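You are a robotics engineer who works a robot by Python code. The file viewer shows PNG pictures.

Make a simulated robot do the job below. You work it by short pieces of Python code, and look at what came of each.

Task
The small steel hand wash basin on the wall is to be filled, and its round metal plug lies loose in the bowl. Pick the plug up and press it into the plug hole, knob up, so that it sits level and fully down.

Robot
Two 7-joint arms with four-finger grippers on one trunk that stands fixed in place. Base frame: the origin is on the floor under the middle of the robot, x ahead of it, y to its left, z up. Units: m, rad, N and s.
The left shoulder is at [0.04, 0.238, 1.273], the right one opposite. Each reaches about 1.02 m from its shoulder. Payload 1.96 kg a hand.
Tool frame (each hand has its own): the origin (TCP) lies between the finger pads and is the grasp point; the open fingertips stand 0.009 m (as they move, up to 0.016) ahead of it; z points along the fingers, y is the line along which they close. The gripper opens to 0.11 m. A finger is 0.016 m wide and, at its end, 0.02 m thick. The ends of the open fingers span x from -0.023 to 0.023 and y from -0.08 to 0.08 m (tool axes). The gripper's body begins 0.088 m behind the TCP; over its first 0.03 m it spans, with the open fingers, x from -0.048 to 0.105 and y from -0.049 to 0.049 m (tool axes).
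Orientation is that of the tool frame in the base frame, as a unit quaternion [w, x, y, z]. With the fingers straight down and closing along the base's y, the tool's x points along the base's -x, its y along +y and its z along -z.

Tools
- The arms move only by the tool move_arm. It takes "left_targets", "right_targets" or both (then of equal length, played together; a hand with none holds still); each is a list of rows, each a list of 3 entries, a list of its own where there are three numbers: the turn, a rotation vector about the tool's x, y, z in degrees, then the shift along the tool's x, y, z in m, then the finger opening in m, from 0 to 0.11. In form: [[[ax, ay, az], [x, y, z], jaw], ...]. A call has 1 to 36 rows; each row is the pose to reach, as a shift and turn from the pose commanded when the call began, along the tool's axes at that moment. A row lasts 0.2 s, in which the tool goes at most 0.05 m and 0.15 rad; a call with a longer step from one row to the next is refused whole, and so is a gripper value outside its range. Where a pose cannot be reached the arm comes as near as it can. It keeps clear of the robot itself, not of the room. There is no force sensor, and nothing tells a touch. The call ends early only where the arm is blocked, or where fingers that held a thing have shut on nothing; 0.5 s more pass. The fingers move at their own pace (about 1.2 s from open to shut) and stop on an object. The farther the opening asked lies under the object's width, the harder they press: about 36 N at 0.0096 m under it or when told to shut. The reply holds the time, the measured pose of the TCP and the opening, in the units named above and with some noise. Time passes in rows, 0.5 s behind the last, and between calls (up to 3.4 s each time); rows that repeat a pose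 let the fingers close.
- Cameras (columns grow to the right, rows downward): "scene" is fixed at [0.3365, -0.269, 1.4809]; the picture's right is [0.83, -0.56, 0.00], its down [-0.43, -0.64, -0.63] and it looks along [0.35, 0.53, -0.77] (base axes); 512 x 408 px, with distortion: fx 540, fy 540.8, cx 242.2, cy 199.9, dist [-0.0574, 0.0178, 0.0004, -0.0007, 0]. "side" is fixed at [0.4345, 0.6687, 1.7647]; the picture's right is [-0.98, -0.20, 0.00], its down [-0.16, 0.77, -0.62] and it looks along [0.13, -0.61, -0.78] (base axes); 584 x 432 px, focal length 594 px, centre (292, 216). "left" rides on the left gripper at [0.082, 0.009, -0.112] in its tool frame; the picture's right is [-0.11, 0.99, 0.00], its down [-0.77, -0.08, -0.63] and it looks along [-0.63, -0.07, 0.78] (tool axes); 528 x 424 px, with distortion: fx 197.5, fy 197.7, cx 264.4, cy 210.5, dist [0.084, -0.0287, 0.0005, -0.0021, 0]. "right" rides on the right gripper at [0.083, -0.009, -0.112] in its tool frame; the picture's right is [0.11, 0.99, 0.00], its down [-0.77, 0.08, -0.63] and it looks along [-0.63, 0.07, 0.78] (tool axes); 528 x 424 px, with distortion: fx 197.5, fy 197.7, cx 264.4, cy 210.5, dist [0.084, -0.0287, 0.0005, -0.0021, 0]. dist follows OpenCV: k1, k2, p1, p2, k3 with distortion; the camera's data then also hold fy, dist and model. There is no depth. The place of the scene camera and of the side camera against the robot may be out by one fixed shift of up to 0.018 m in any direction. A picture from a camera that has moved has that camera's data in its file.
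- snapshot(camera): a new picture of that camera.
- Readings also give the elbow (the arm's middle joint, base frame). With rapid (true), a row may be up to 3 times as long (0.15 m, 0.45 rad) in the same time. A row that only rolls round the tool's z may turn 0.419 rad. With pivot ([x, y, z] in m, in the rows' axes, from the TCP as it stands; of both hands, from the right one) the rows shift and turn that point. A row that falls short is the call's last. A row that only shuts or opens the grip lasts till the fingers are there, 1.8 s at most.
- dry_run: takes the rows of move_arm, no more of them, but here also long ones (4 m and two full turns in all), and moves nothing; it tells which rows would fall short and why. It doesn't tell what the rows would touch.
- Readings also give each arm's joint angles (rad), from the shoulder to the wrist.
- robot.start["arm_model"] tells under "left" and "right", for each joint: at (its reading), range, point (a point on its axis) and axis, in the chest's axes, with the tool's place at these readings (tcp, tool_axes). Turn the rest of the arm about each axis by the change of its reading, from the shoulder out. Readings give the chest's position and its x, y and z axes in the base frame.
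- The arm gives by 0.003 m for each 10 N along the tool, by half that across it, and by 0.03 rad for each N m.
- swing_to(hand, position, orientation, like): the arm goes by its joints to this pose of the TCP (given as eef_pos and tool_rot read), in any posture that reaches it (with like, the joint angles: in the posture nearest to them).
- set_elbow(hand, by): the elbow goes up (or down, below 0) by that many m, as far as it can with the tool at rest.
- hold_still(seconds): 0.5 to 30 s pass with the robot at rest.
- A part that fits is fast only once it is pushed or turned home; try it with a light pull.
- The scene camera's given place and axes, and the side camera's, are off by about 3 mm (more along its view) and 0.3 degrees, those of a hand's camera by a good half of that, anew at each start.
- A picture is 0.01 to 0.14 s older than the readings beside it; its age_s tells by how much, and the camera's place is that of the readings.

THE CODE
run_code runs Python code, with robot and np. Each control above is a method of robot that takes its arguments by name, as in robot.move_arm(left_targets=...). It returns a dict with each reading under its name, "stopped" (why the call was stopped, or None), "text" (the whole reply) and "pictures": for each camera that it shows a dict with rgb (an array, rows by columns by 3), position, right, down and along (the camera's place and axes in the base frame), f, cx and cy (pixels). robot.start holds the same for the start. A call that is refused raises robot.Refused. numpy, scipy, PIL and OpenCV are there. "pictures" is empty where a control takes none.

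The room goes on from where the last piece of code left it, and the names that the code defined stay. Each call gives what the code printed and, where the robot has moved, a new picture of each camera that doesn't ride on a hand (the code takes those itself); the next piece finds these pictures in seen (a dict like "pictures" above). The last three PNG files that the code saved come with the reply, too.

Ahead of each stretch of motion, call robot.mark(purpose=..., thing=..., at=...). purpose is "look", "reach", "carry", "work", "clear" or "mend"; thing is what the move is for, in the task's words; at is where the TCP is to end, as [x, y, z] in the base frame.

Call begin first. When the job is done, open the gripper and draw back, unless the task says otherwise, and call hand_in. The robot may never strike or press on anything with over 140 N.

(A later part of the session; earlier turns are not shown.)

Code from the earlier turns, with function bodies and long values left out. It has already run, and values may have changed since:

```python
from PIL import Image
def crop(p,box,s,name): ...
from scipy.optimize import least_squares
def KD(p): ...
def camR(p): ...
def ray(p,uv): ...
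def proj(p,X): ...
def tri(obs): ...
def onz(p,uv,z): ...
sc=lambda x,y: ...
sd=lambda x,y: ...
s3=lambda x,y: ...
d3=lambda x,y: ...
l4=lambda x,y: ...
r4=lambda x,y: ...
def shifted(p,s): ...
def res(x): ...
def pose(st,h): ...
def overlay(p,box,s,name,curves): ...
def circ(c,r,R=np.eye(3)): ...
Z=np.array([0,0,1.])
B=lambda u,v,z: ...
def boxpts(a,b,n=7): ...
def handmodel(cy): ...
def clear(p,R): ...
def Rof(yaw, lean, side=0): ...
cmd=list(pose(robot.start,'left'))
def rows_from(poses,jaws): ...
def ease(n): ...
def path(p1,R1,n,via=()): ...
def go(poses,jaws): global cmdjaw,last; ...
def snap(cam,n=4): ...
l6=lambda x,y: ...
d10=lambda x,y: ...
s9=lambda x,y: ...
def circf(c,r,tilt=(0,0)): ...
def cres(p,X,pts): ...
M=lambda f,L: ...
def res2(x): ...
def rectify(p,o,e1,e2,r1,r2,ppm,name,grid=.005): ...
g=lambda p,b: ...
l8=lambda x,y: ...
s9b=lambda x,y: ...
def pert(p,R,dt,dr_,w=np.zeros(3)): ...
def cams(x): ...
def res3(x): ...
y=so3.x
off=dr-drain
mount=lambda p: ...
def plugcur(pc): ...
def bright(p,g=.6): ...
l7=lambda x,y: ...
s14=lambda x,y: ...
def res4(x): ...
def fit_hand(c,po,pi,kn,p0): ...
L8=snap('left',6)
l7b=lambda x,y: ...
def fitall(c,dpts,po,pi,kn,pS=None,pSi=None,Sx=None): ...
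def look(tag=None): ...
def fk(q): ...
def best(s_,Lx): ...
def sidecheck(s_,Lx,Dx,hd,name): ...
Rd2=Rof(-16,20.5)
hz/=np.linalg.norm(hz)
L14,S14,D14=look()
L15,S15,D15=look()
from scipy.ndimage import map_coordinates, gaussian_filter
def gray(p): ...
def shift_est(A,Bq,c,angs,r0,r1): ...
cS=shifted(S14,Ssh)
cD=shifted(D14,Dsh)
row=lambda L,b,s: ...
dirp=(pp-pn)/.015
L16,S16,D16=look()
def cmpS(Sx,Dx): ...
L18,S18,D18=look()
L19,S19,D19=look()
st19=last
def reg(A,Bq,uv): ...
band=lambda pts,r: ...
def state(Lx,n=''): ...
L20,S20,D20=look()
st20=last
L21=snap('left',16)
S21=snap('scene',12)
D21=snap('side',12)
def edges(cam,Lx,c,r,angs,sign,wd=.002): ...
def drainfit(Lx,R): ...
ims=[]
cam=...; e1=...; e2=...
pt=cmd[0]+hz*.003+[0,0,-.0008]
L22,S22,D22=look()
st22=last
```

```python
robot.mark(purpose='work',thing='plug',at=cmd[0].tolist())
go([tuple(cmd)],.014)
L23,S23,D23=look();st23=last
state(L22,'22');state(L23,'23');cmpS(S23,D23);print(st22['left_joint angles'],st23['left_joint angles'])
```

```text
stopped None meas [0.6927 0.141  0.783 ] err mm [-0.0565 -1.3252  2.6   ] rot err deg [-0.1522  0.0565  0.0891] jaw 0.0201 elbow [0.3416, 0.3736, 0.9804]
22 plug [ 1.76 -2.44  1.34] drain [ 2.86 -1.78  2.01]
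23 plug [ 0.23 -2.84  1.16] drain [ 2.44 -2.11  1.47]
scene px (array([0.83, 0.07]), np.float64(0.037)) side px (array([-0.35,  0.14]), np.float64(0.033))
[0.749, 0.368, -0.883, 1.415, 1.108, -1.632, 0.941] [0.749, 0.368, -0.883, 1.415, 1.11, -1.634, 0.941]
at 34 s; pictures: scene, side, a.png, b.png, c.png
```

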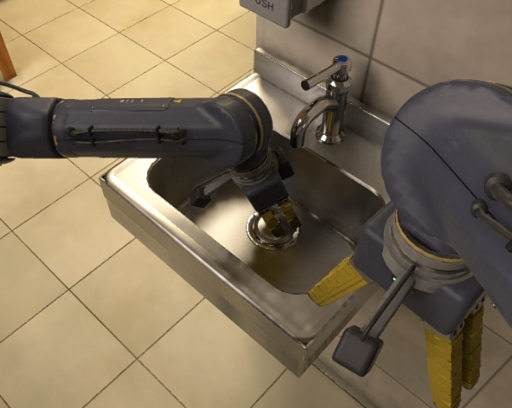

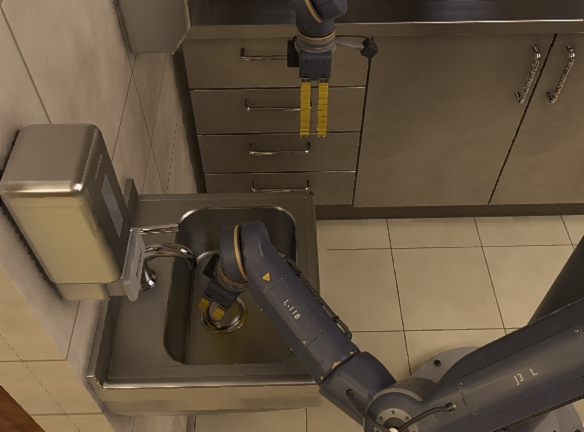

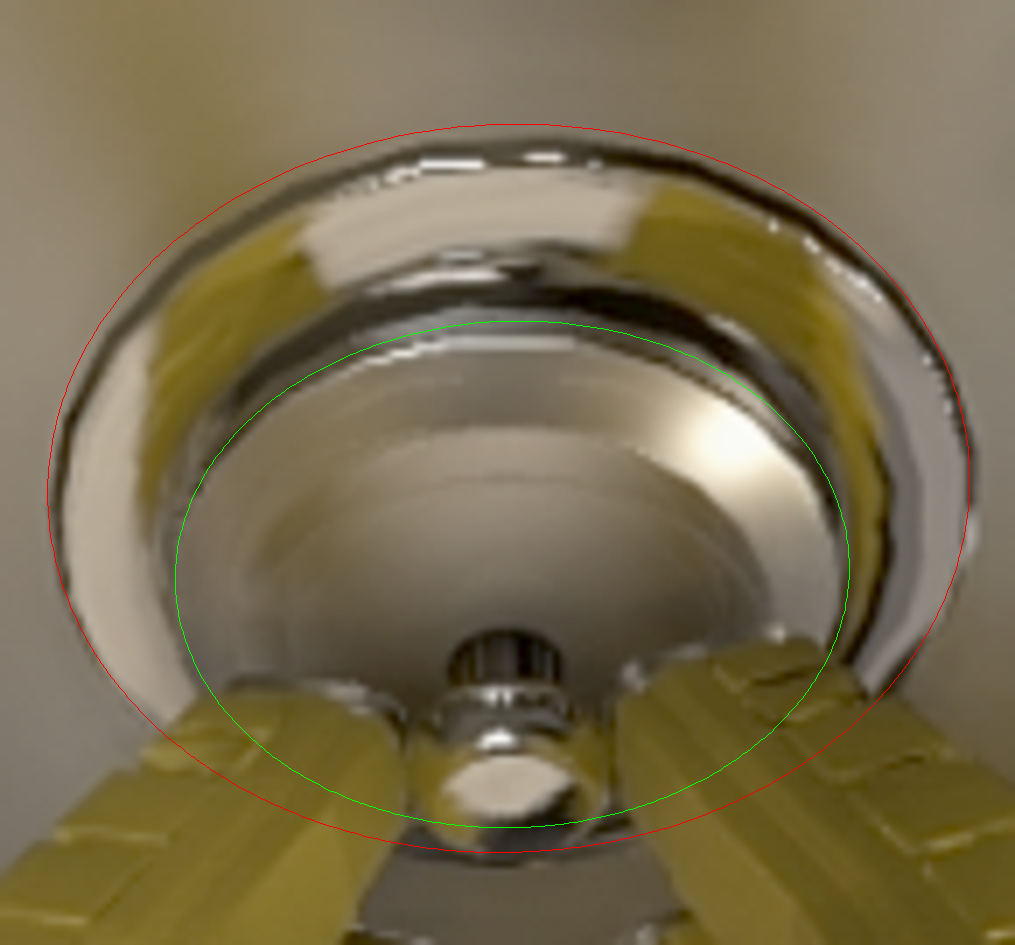

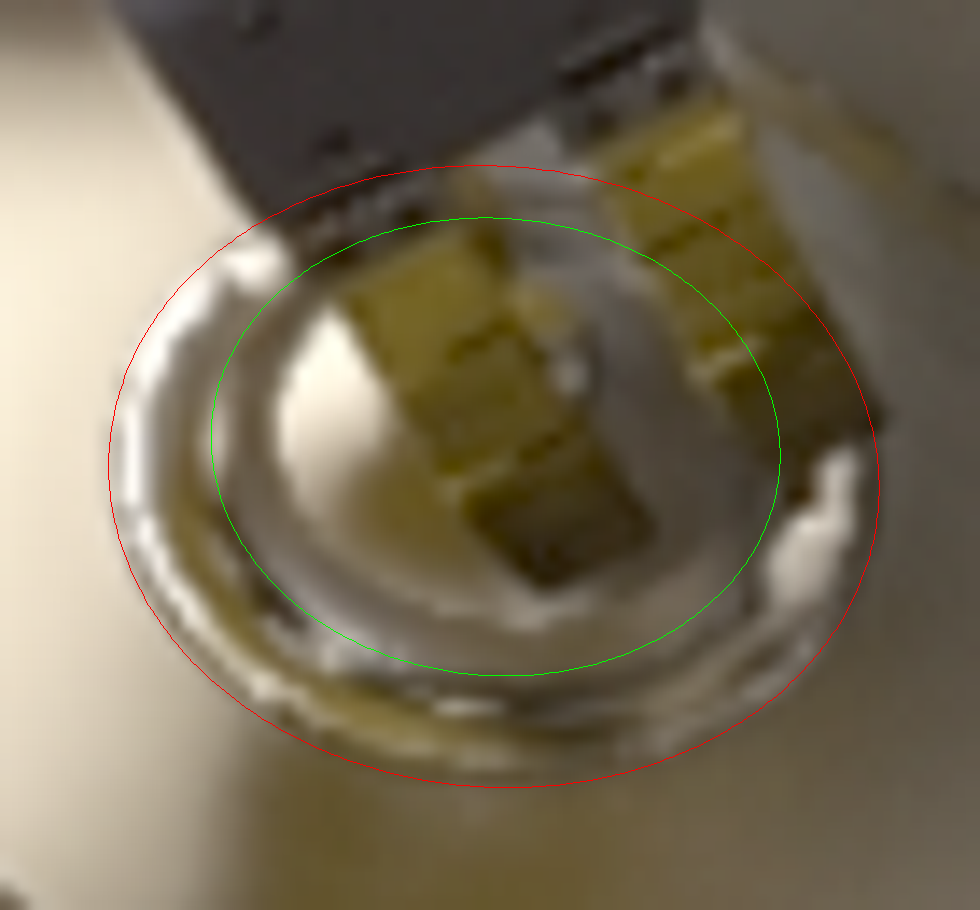

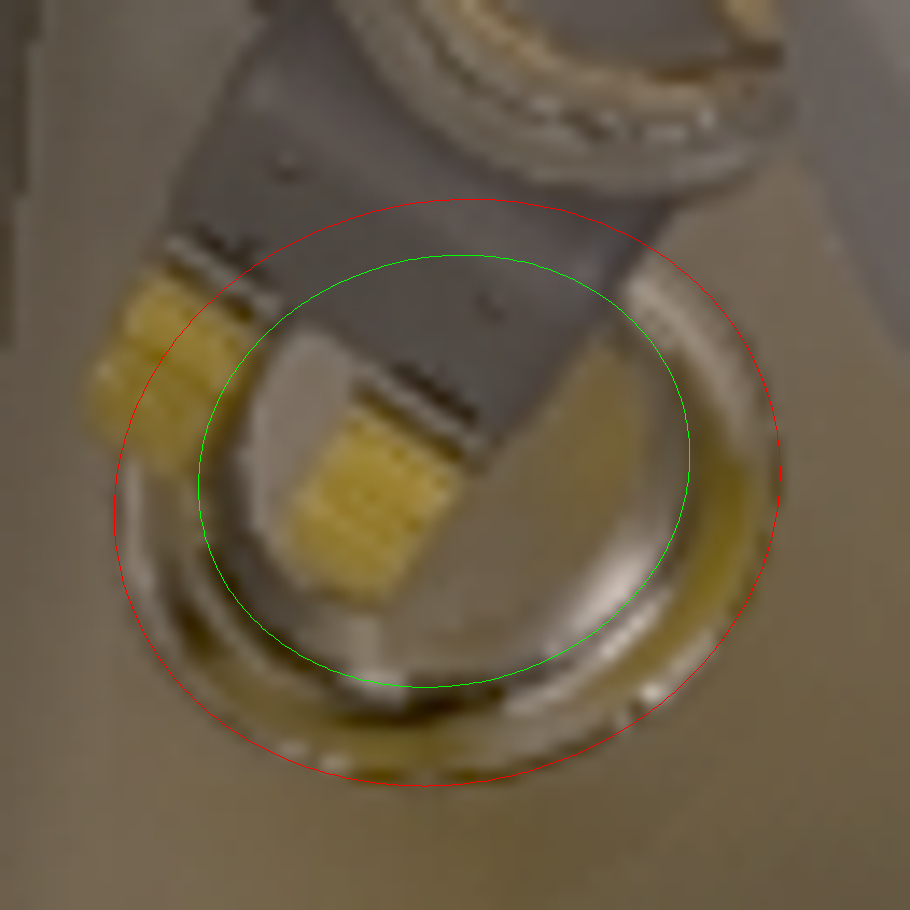

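```python
pn6=np.array([.69245,.14305,.7805])
top=pn6+[0,0,.055]-hz*.018;c0=cmd[0].copy()
ps=[(c0+(top-c0)*[a,a,b],Rd2) for a,b in((.02,.08),(.2,.33),(.55,.65),(.88,.9),(1,1))]
ps+=[(pn6+(top-pn6)*[a,a,b],Rd2) for a,b in((.85,.9),(.45,.68),(.1,.44),(0,.25),(0,.13),(0,.09))]
print([np.round(clear(p-off+R@[-.002,0,0],R),3) for p,R in ps])
robot.mark(purpose='work',thing='plug',at=pn6.tolist())
go(ps,.014)
L24,S24,D24=look();st24=last;state(L24,'24');cmpS(S24,D24)
```

```text
[array([0.011, 0.023]), array([0.009, 0.021]), array([0.013, 0.023]), array([0.019, 0.029]), array([0.022, 0.032]), array([0.019, 0.029]), array([0.011, 0.025]), array([0.006, 0.024]), array([0.007, 0.023]), array([0.01 , 0.023]), array([0.011, 0.023])]
stopped None meas [0.6911 0.141  0.7871] err mm [-1.35 -2.05  1.65] rot err deg [-0.1709 -0.0753  0.0764] jaw 0.0194 elbow [0.3434, 0.3768, 0.9778]
24 plug [ 0.22 -3.06  1.09] drain [ 4.25 -5.77 -0.83]
scene px (array([ 0.78, -0.41]), np.float64(0.045)) side px (array([-0.  , -1.87]), np.float64(0.029))
at 36 s; pictures: scene, side, a.png, b.png, c.png
```

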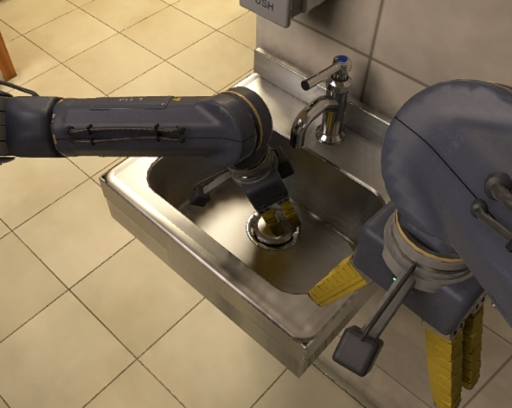

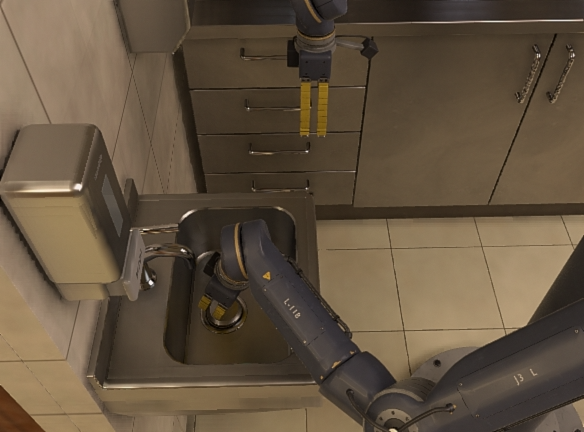

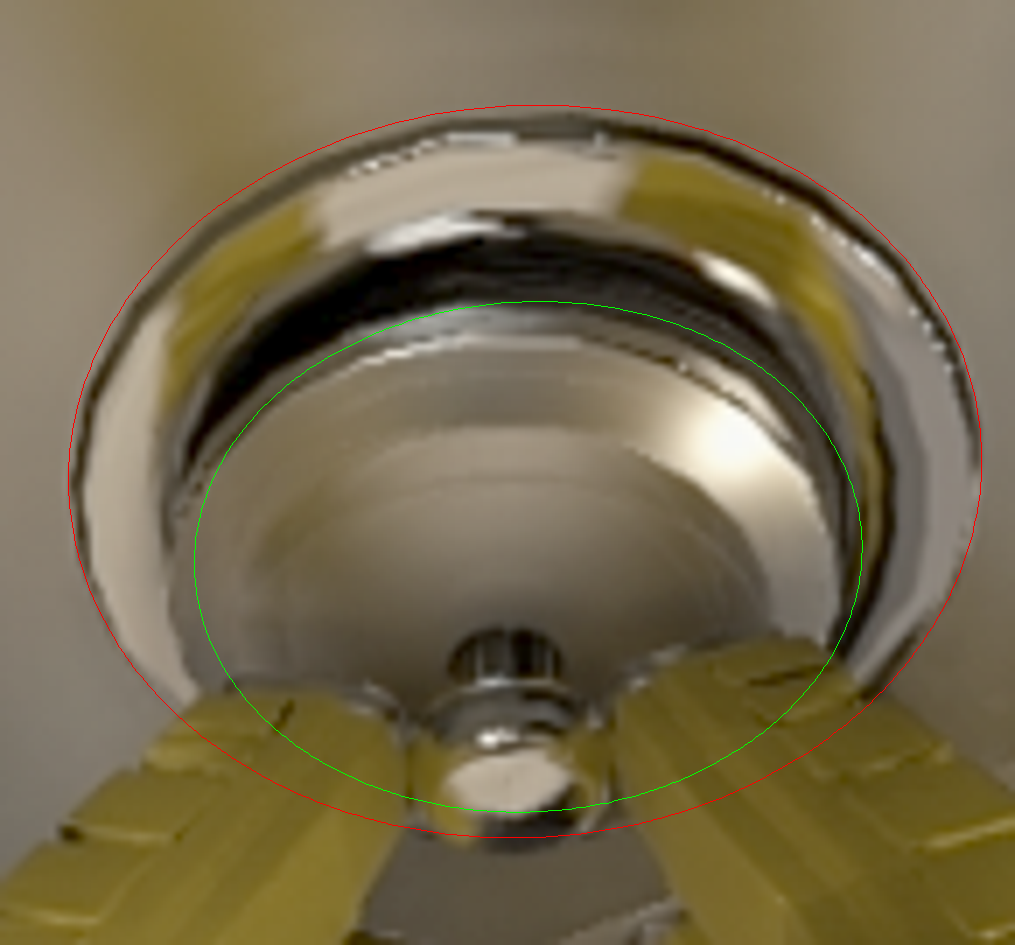

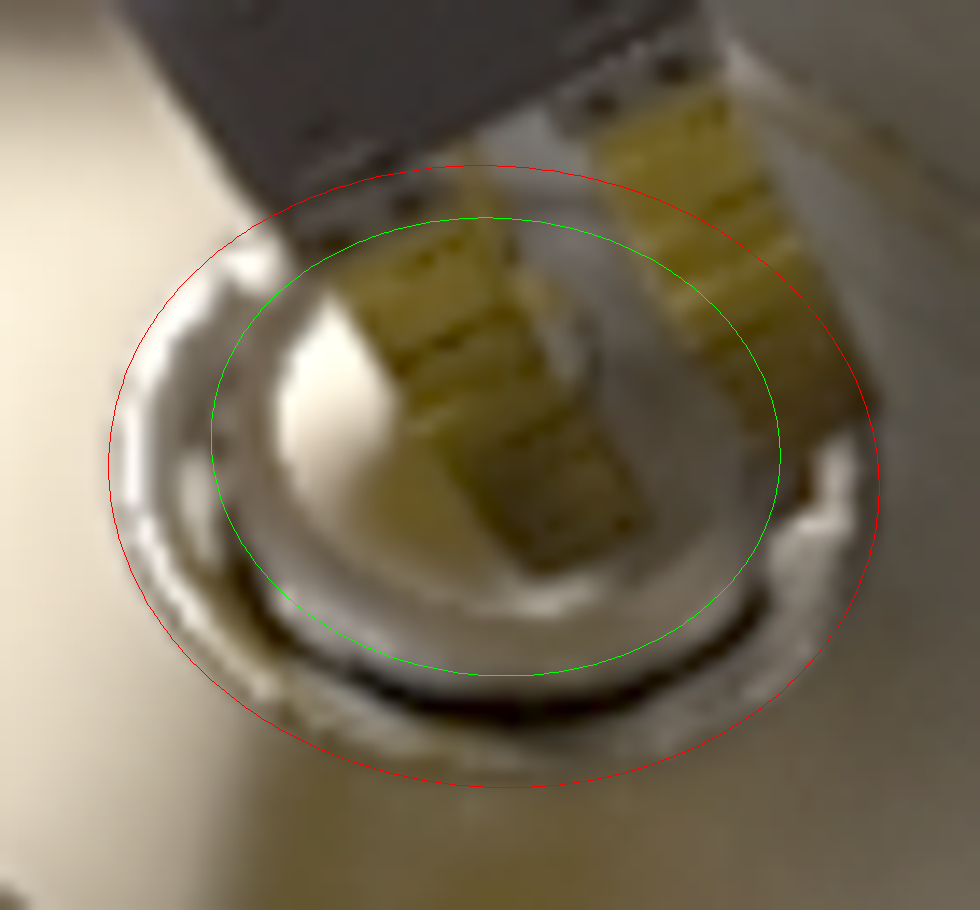

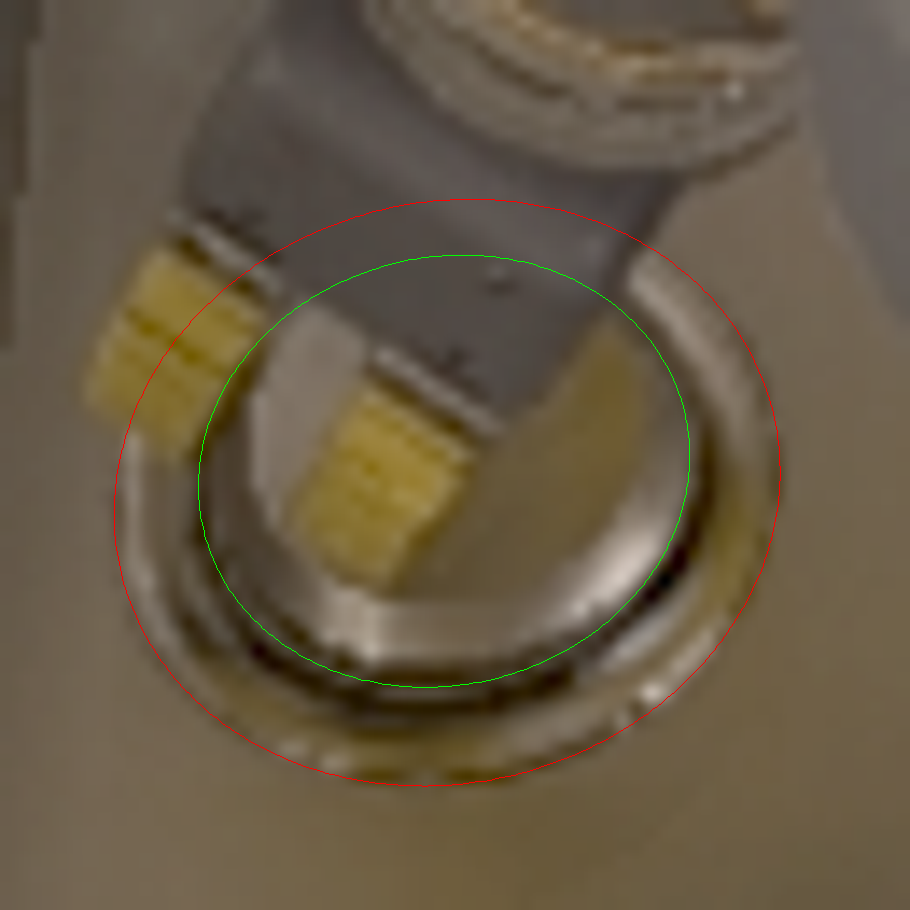

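```python
robot.mark(purpose='work',thing='plug',at=(pn6+[.0001,.002,0]).tolist())
go(path(cmd[0]+[.0001,.002,-.002],Rd2,2),.014)
L25,S25,D25=look();st25=last;state(L25,'25');cmpS(S25,D25)
def rel3(Sx,Dx):
    a=shift_est(S14,Sx,cS,np.arange(130,215,4),.024,.031)[0];b=shift_est(D14,Dx,cD,np.r_[np.arange(100,200,4),np.arange(-5,25,4)],.024,.031)[0]
    J=np.array([np.r_[proj(cS,y[:3]+e*.001)[0]-proj(cS,y[:3])[0],proj(cD,y[:3]+e*.001)[0]-proj(cD,y[:3])[0]] for e in np.eye(3)]).T
    return np.linalg.lstsq(J,np.r_[a,b],rcond=None)[0].round(2)
print(rel3(S24,D24),rel3(S25,D25),rel3(S21,D21))
def rect(Lx,name='a.png'):
    cam,t=drainfit(Lx,cmd[1]);e2=(y[:3]-cam['position'])*[1,1,0];e2/=np.linalg.norm(e2);e1=np.cross(Z,e2);print('cam',cam['position'])
    rectify(cam,y[:3],e1,e2,(-.05,.05),(-.05,.05),10000,name)
rect(L25)
```

```text
stopped None meas [0.6918 0.1442 0.7842] err mm [-0.75 -0.85  0.75] rot err deg [-0.1709 -0.0753  0.0764] jaw 0.0194 elbow [0.3435, 0.377, 0.9801]
25 plug [ 0.17 -3.05  1.09] drain [-0.51 -1.97 -0.01]
scene px (array([-0.06, -1.03]), np.float64(0.044)) side px (array([-0.97,  0.45]), np.float64(0.026))
[ 0.08 -2.04  3.48] [1.22 1.59 0.32] [ 1.88  0.74 -1.81]
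cam [0.5838 0.1818 0.8596]
at 37 s; pictures: scene, side, b.png, c.png, a.png
```

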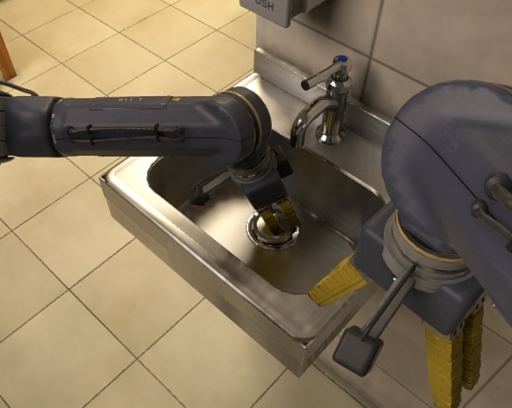

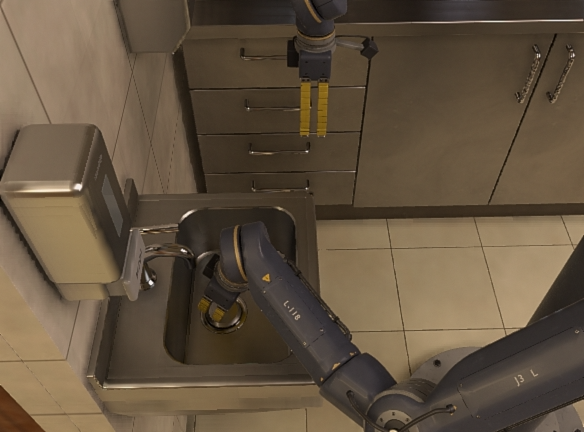

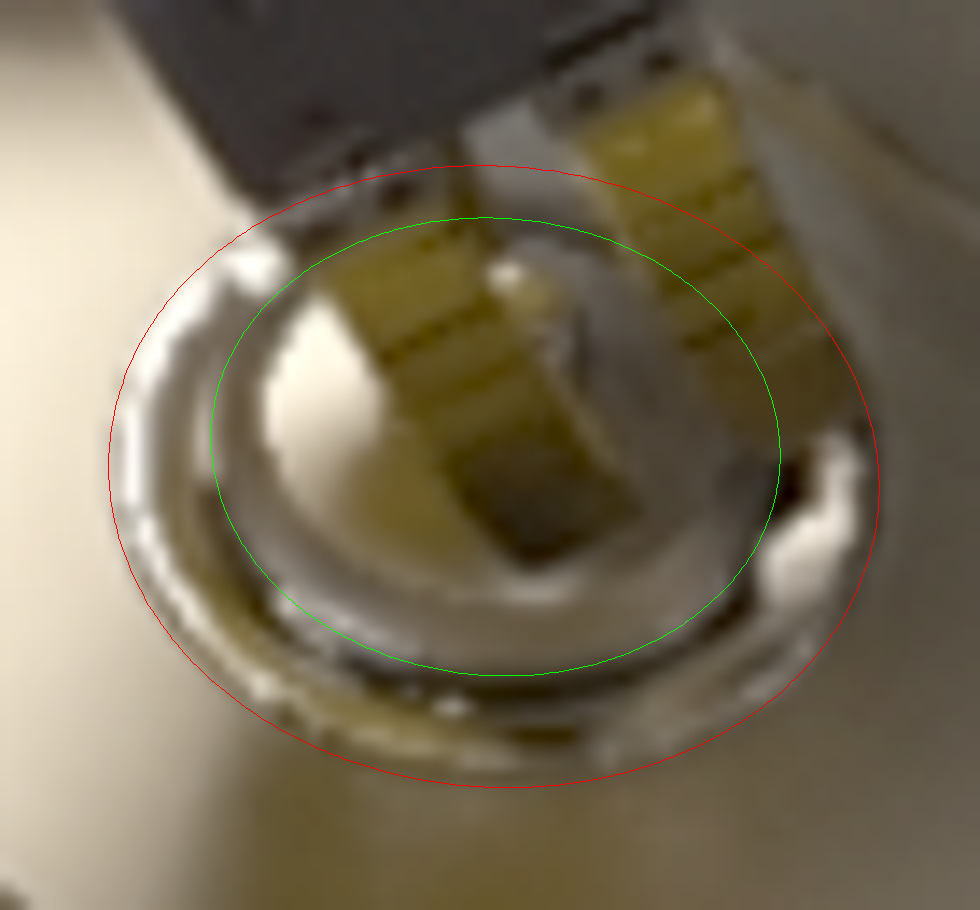

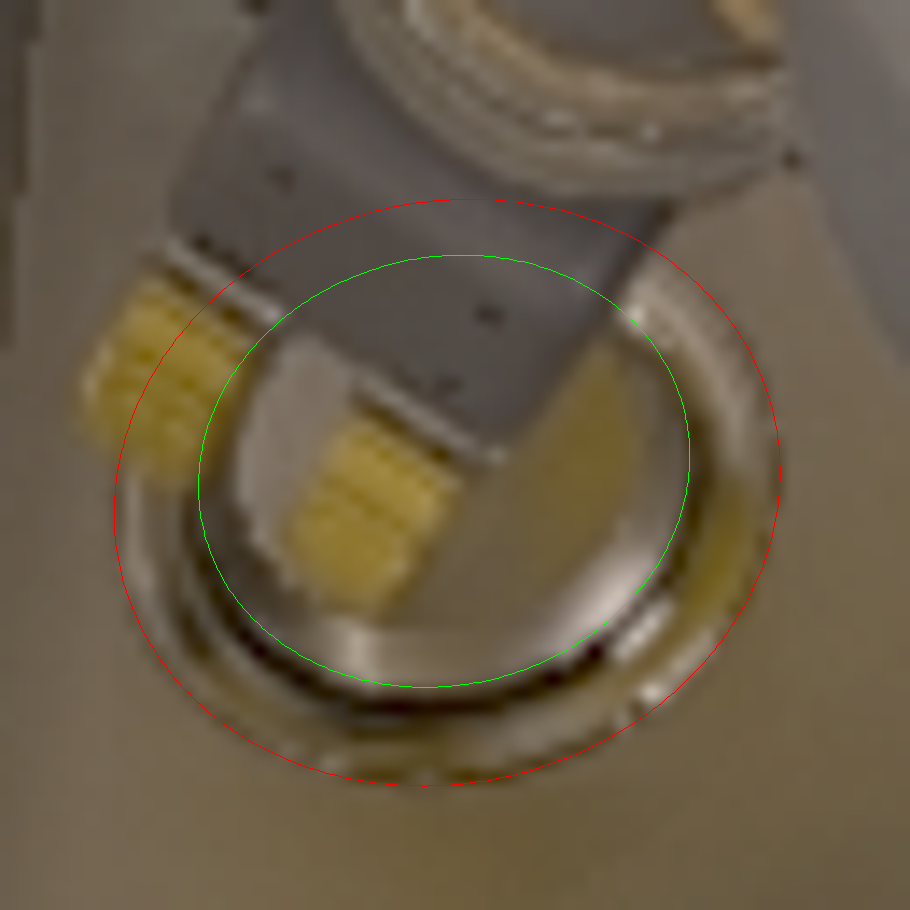

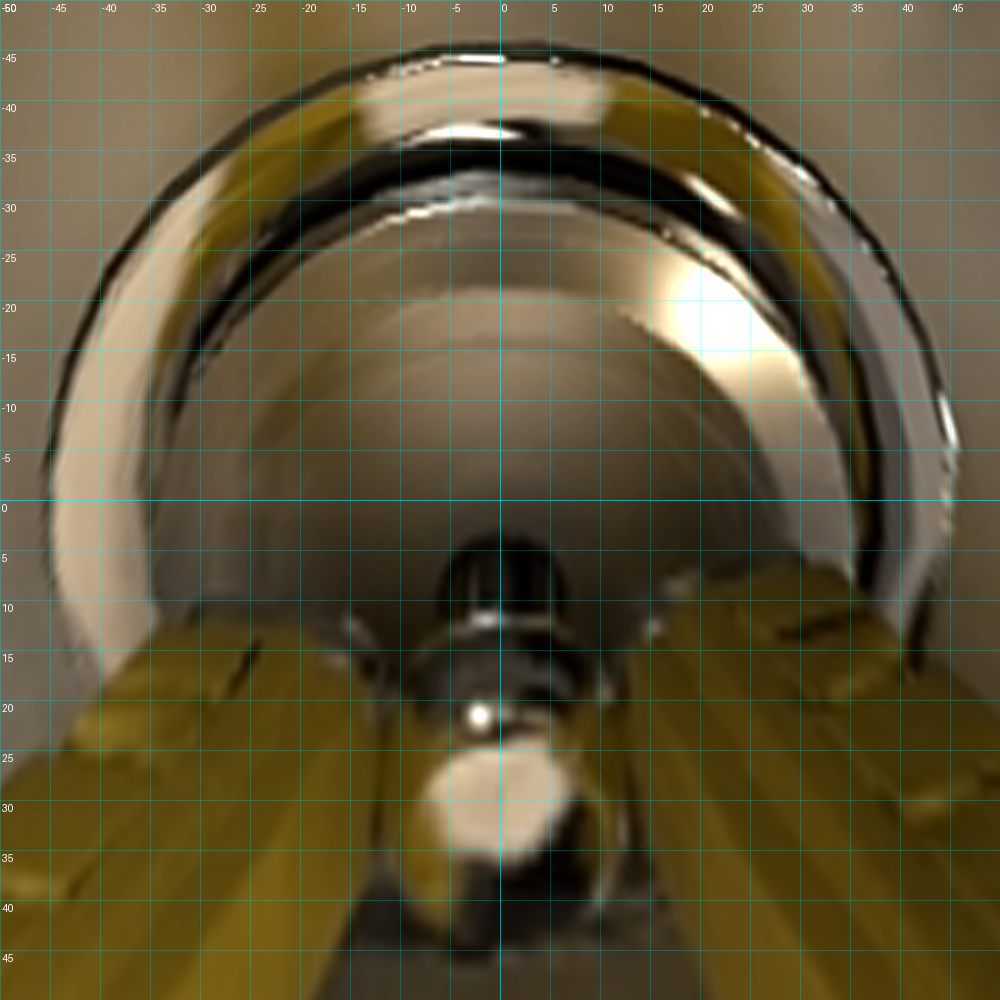

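```python
pn7=cmd[0]+hz*.0004+[0,0,-.002]
ps=[(pn7+[0,0,.0005],Rd2)]+[(pn7+dirp*d,Rd2) for d in(.0025,.007,.012,.016,.0185,.019)]
robot.mark(purpose='work',thing='plug',at=ps[-1][0].tolist())
go(ps,.014)
L26,S26,D26=look();st26=last;state(L26,'26');print(rel3(S26,D26));rect(L26)
```

```text
stopped None meas [0.6947 0.143  0.7738] err mm [-1.2785 -1.0669 11.35  ] rot err deg [-0.2982 -0.1713  0.059 ] jaw 0.0301 elbow [0.3403, 0.3712, 0.9768]
26 plug [0.57 2.94 6.51] drain [-1.56  4.45  7.97]
[ 1.59  1.84 -1.02]
cam [0.5877 0.1815 0.8486]
at 39 s; pictures: scene, side, b.png, c.png, a.png
```

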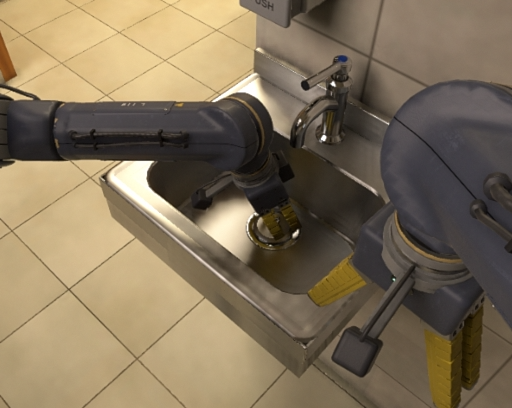

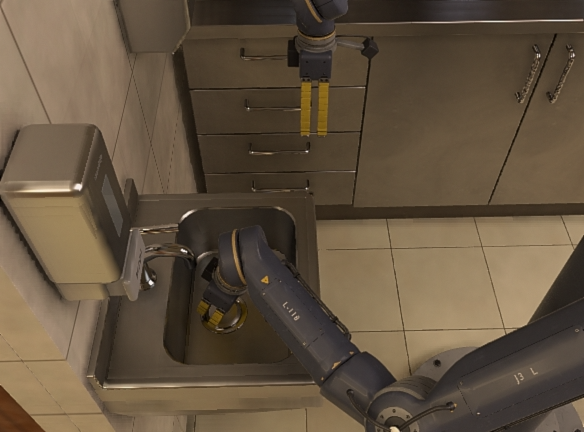

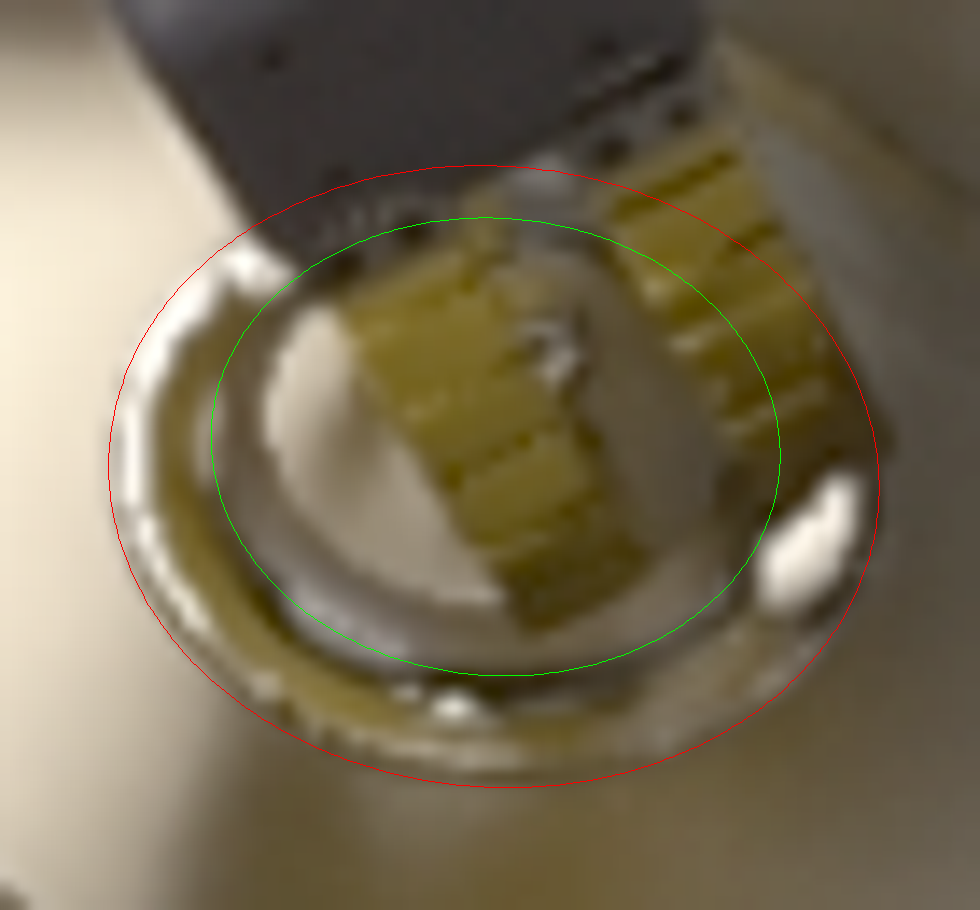

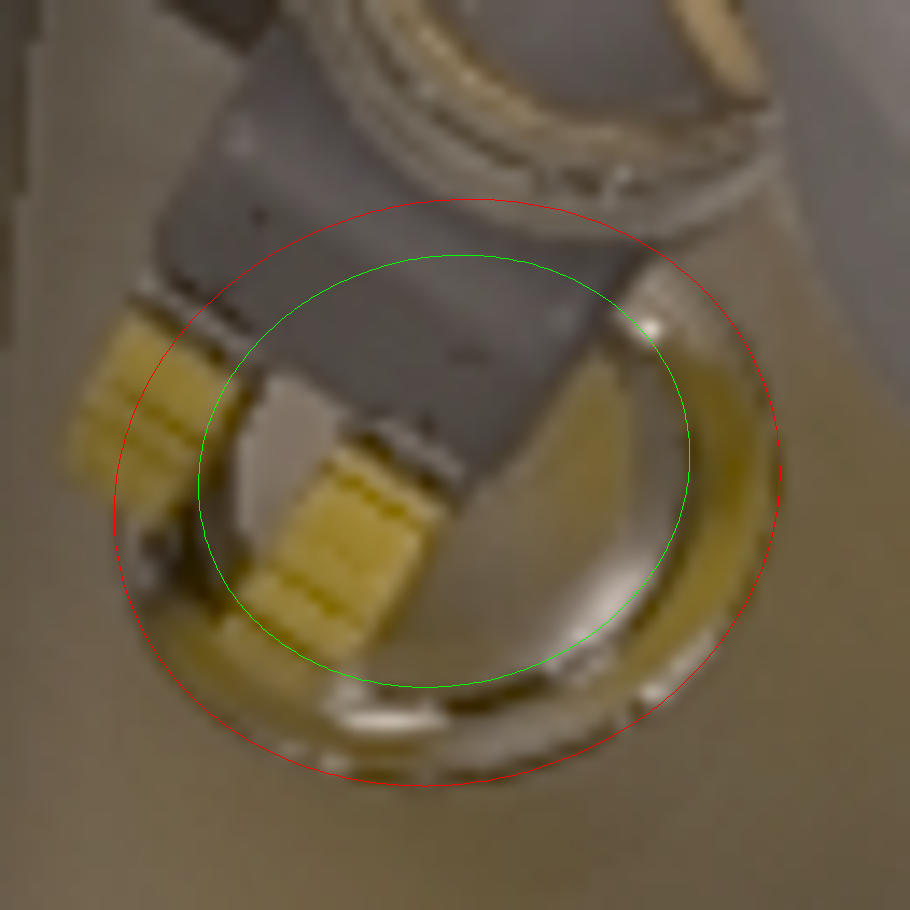

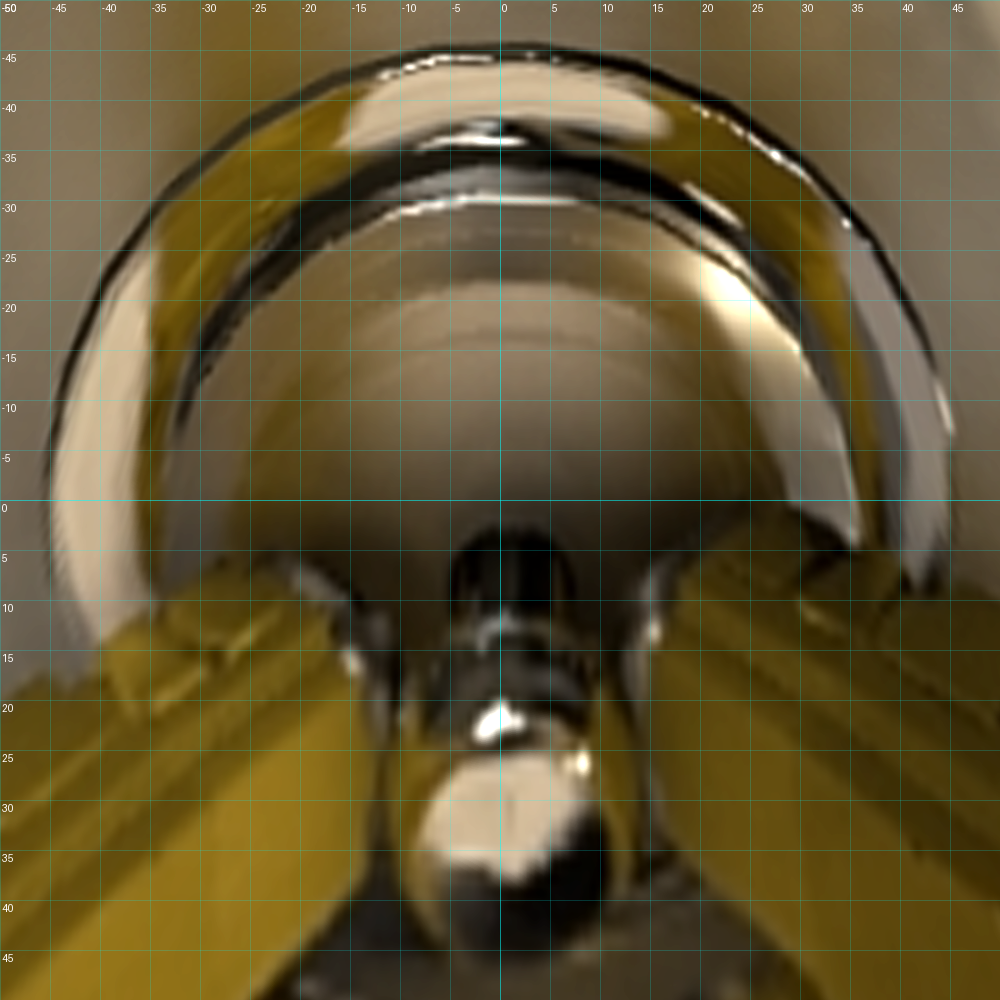

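```python
ps=[(pn7+dirp*d,Rd2) for d in(.018,.0155,.0115,.007,.003,.0005)]
robot.mark(purpose='clear',thing='plug',at=ps[-1][0].tolist())
go(ps,.028)
L27,S27,D27=look();st27=last;state(L26,'26');state(L27,'27');print(rel3(S27,D27));rect(L27)
```

```text
stopped None meas [0.6933 0.1449 0.7823] err mm [ 0.2854 -0.0168  1.35  ] rot err deg [0.1024 0.2485 0.1239] jaw 0.0291 elbow [0.3433, 0.3736, 0.9795]
26 plug [0.57 2.94 6.51] drain [-1.56  4.45  7.97]
27 plug [ 0.56 -1.2   2.24] drain [-2.2   1.65  2.34]
[ 1.6   3.01 -2.06]
cam [0.5854 0.1825 0.8561]
at 40 s; pictures: scene, side, b.png, c.png, a.png
```

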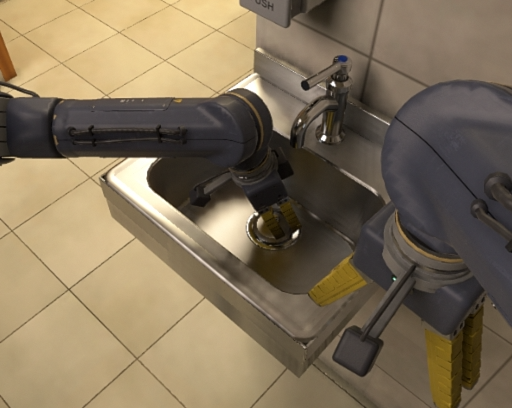

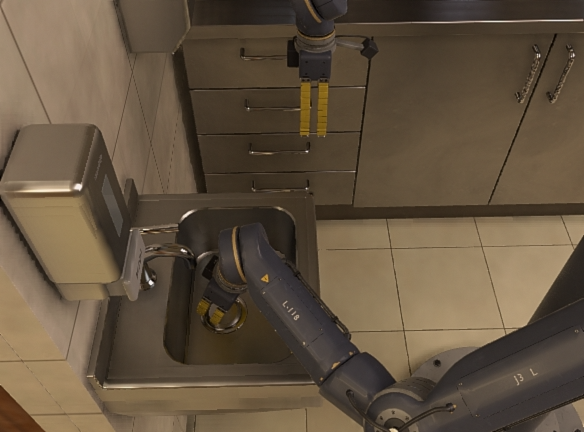

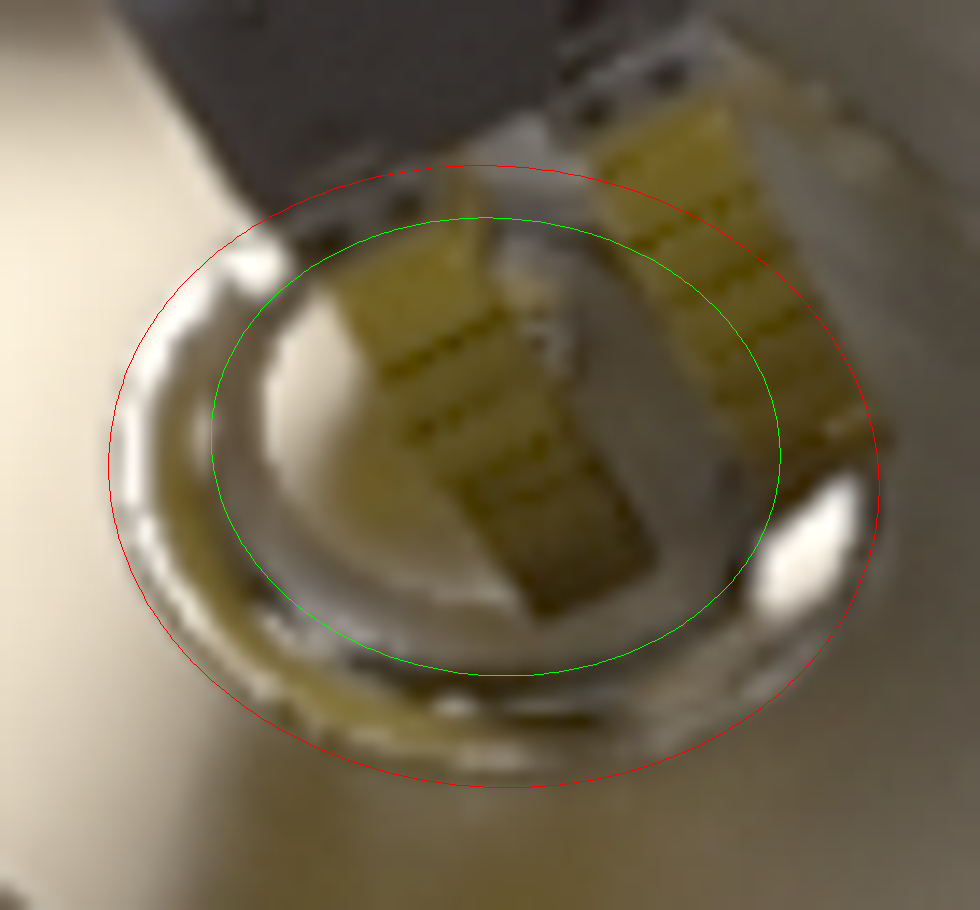

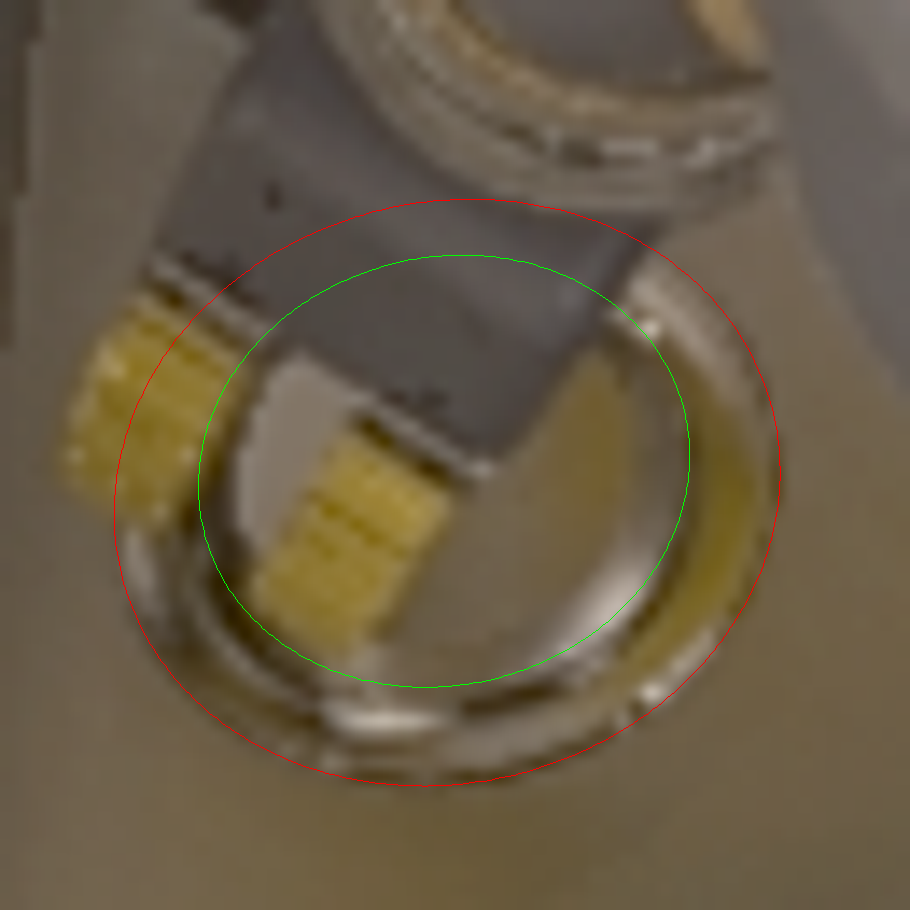

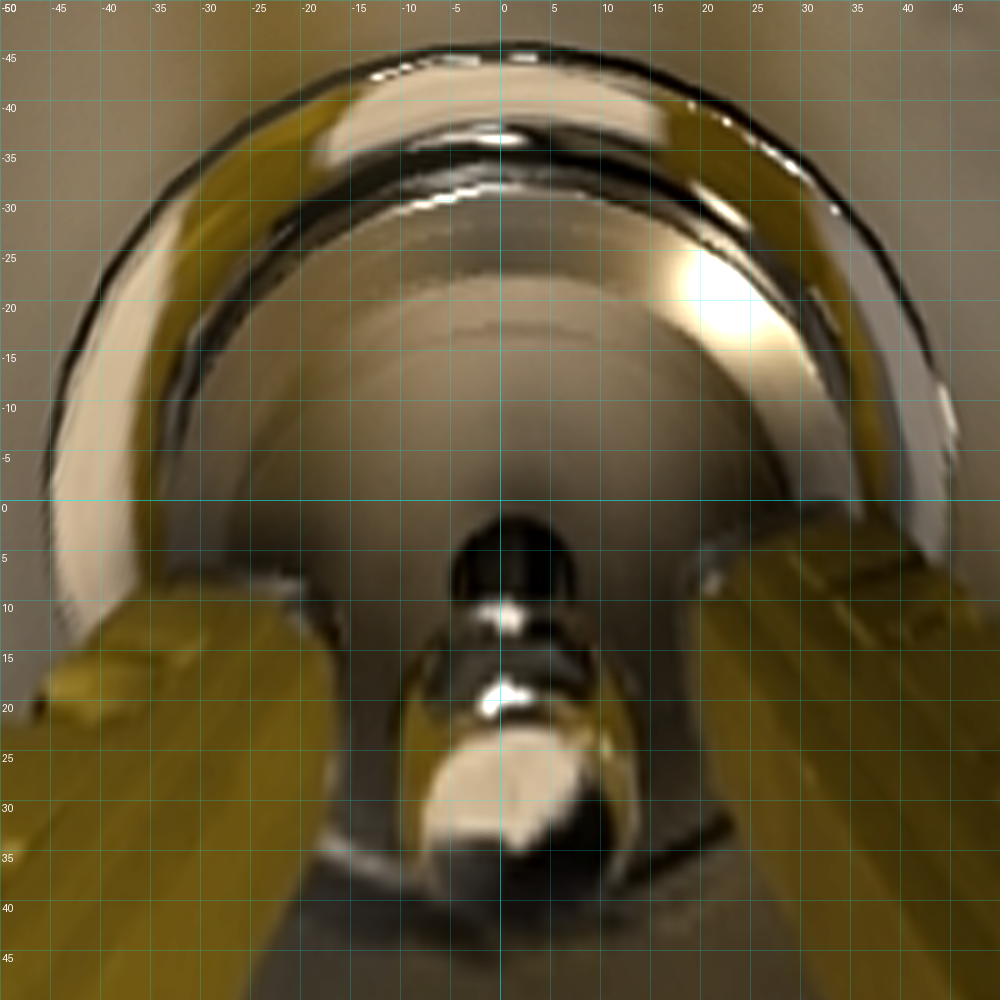

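```python
L27=snap('left',12)
robot.mark(purpose='work',thing='plug',at=(cmd[0]+[0,0,.001]).tolist())
go([tuple(cmd)],.015)
L28,S28,D28=look();st28=last
go([(cmd[0]+[0,0,.001],Rd2)],.015)
L29,S29,D29=look();st29=last
state(L27,'27');state(L28,'28');state(L29,'29');print(rel3(S16,D16),rel3(S27,D27),rel3(S28,D28),rel3(S29,D29));rect(L28,'b.png');rect(L29)
```

```text
stopped None meas [0.6932 0.1449 0.7828] err mm [ 0.1854 -0.0168  1.85  ] rot err deg [0.1024 0.2485 0.1239] jaw 0.0205 elbow [0.3433, 0.3736, 0.9795]
stopped None meas [0.6946 0.1444 0.7823] err mm [ 1.5854 -0.5168  0.35  ] rot err deg [0.1024 0.2485 0.1239] jaw 0.0199 elbow [0.3418, 0.3743, 0.9774]
27 plug [ 0.56 -1.21  2.23] drain [-2.21  1.65  2.34]
28 plug [ 0.2  -2.67  2.29] drain [-2.2   0.1   1.82]
29 plug [ 0.17 -2.82  2.14] drain [-2.16 -0.08  1.44]
[ 1.54  2.53 -1.15] [ 1.6   3.01 -2.06] [ 1.43  2.57 -1.45] [ 1.35  2.35 -1.11]
cam [0.5855 0.1825 0.8574]
cam [0.5852 0.1824 0.8579]
at 42 s; pictures: scene, side, c.png, b.png, a.png
```

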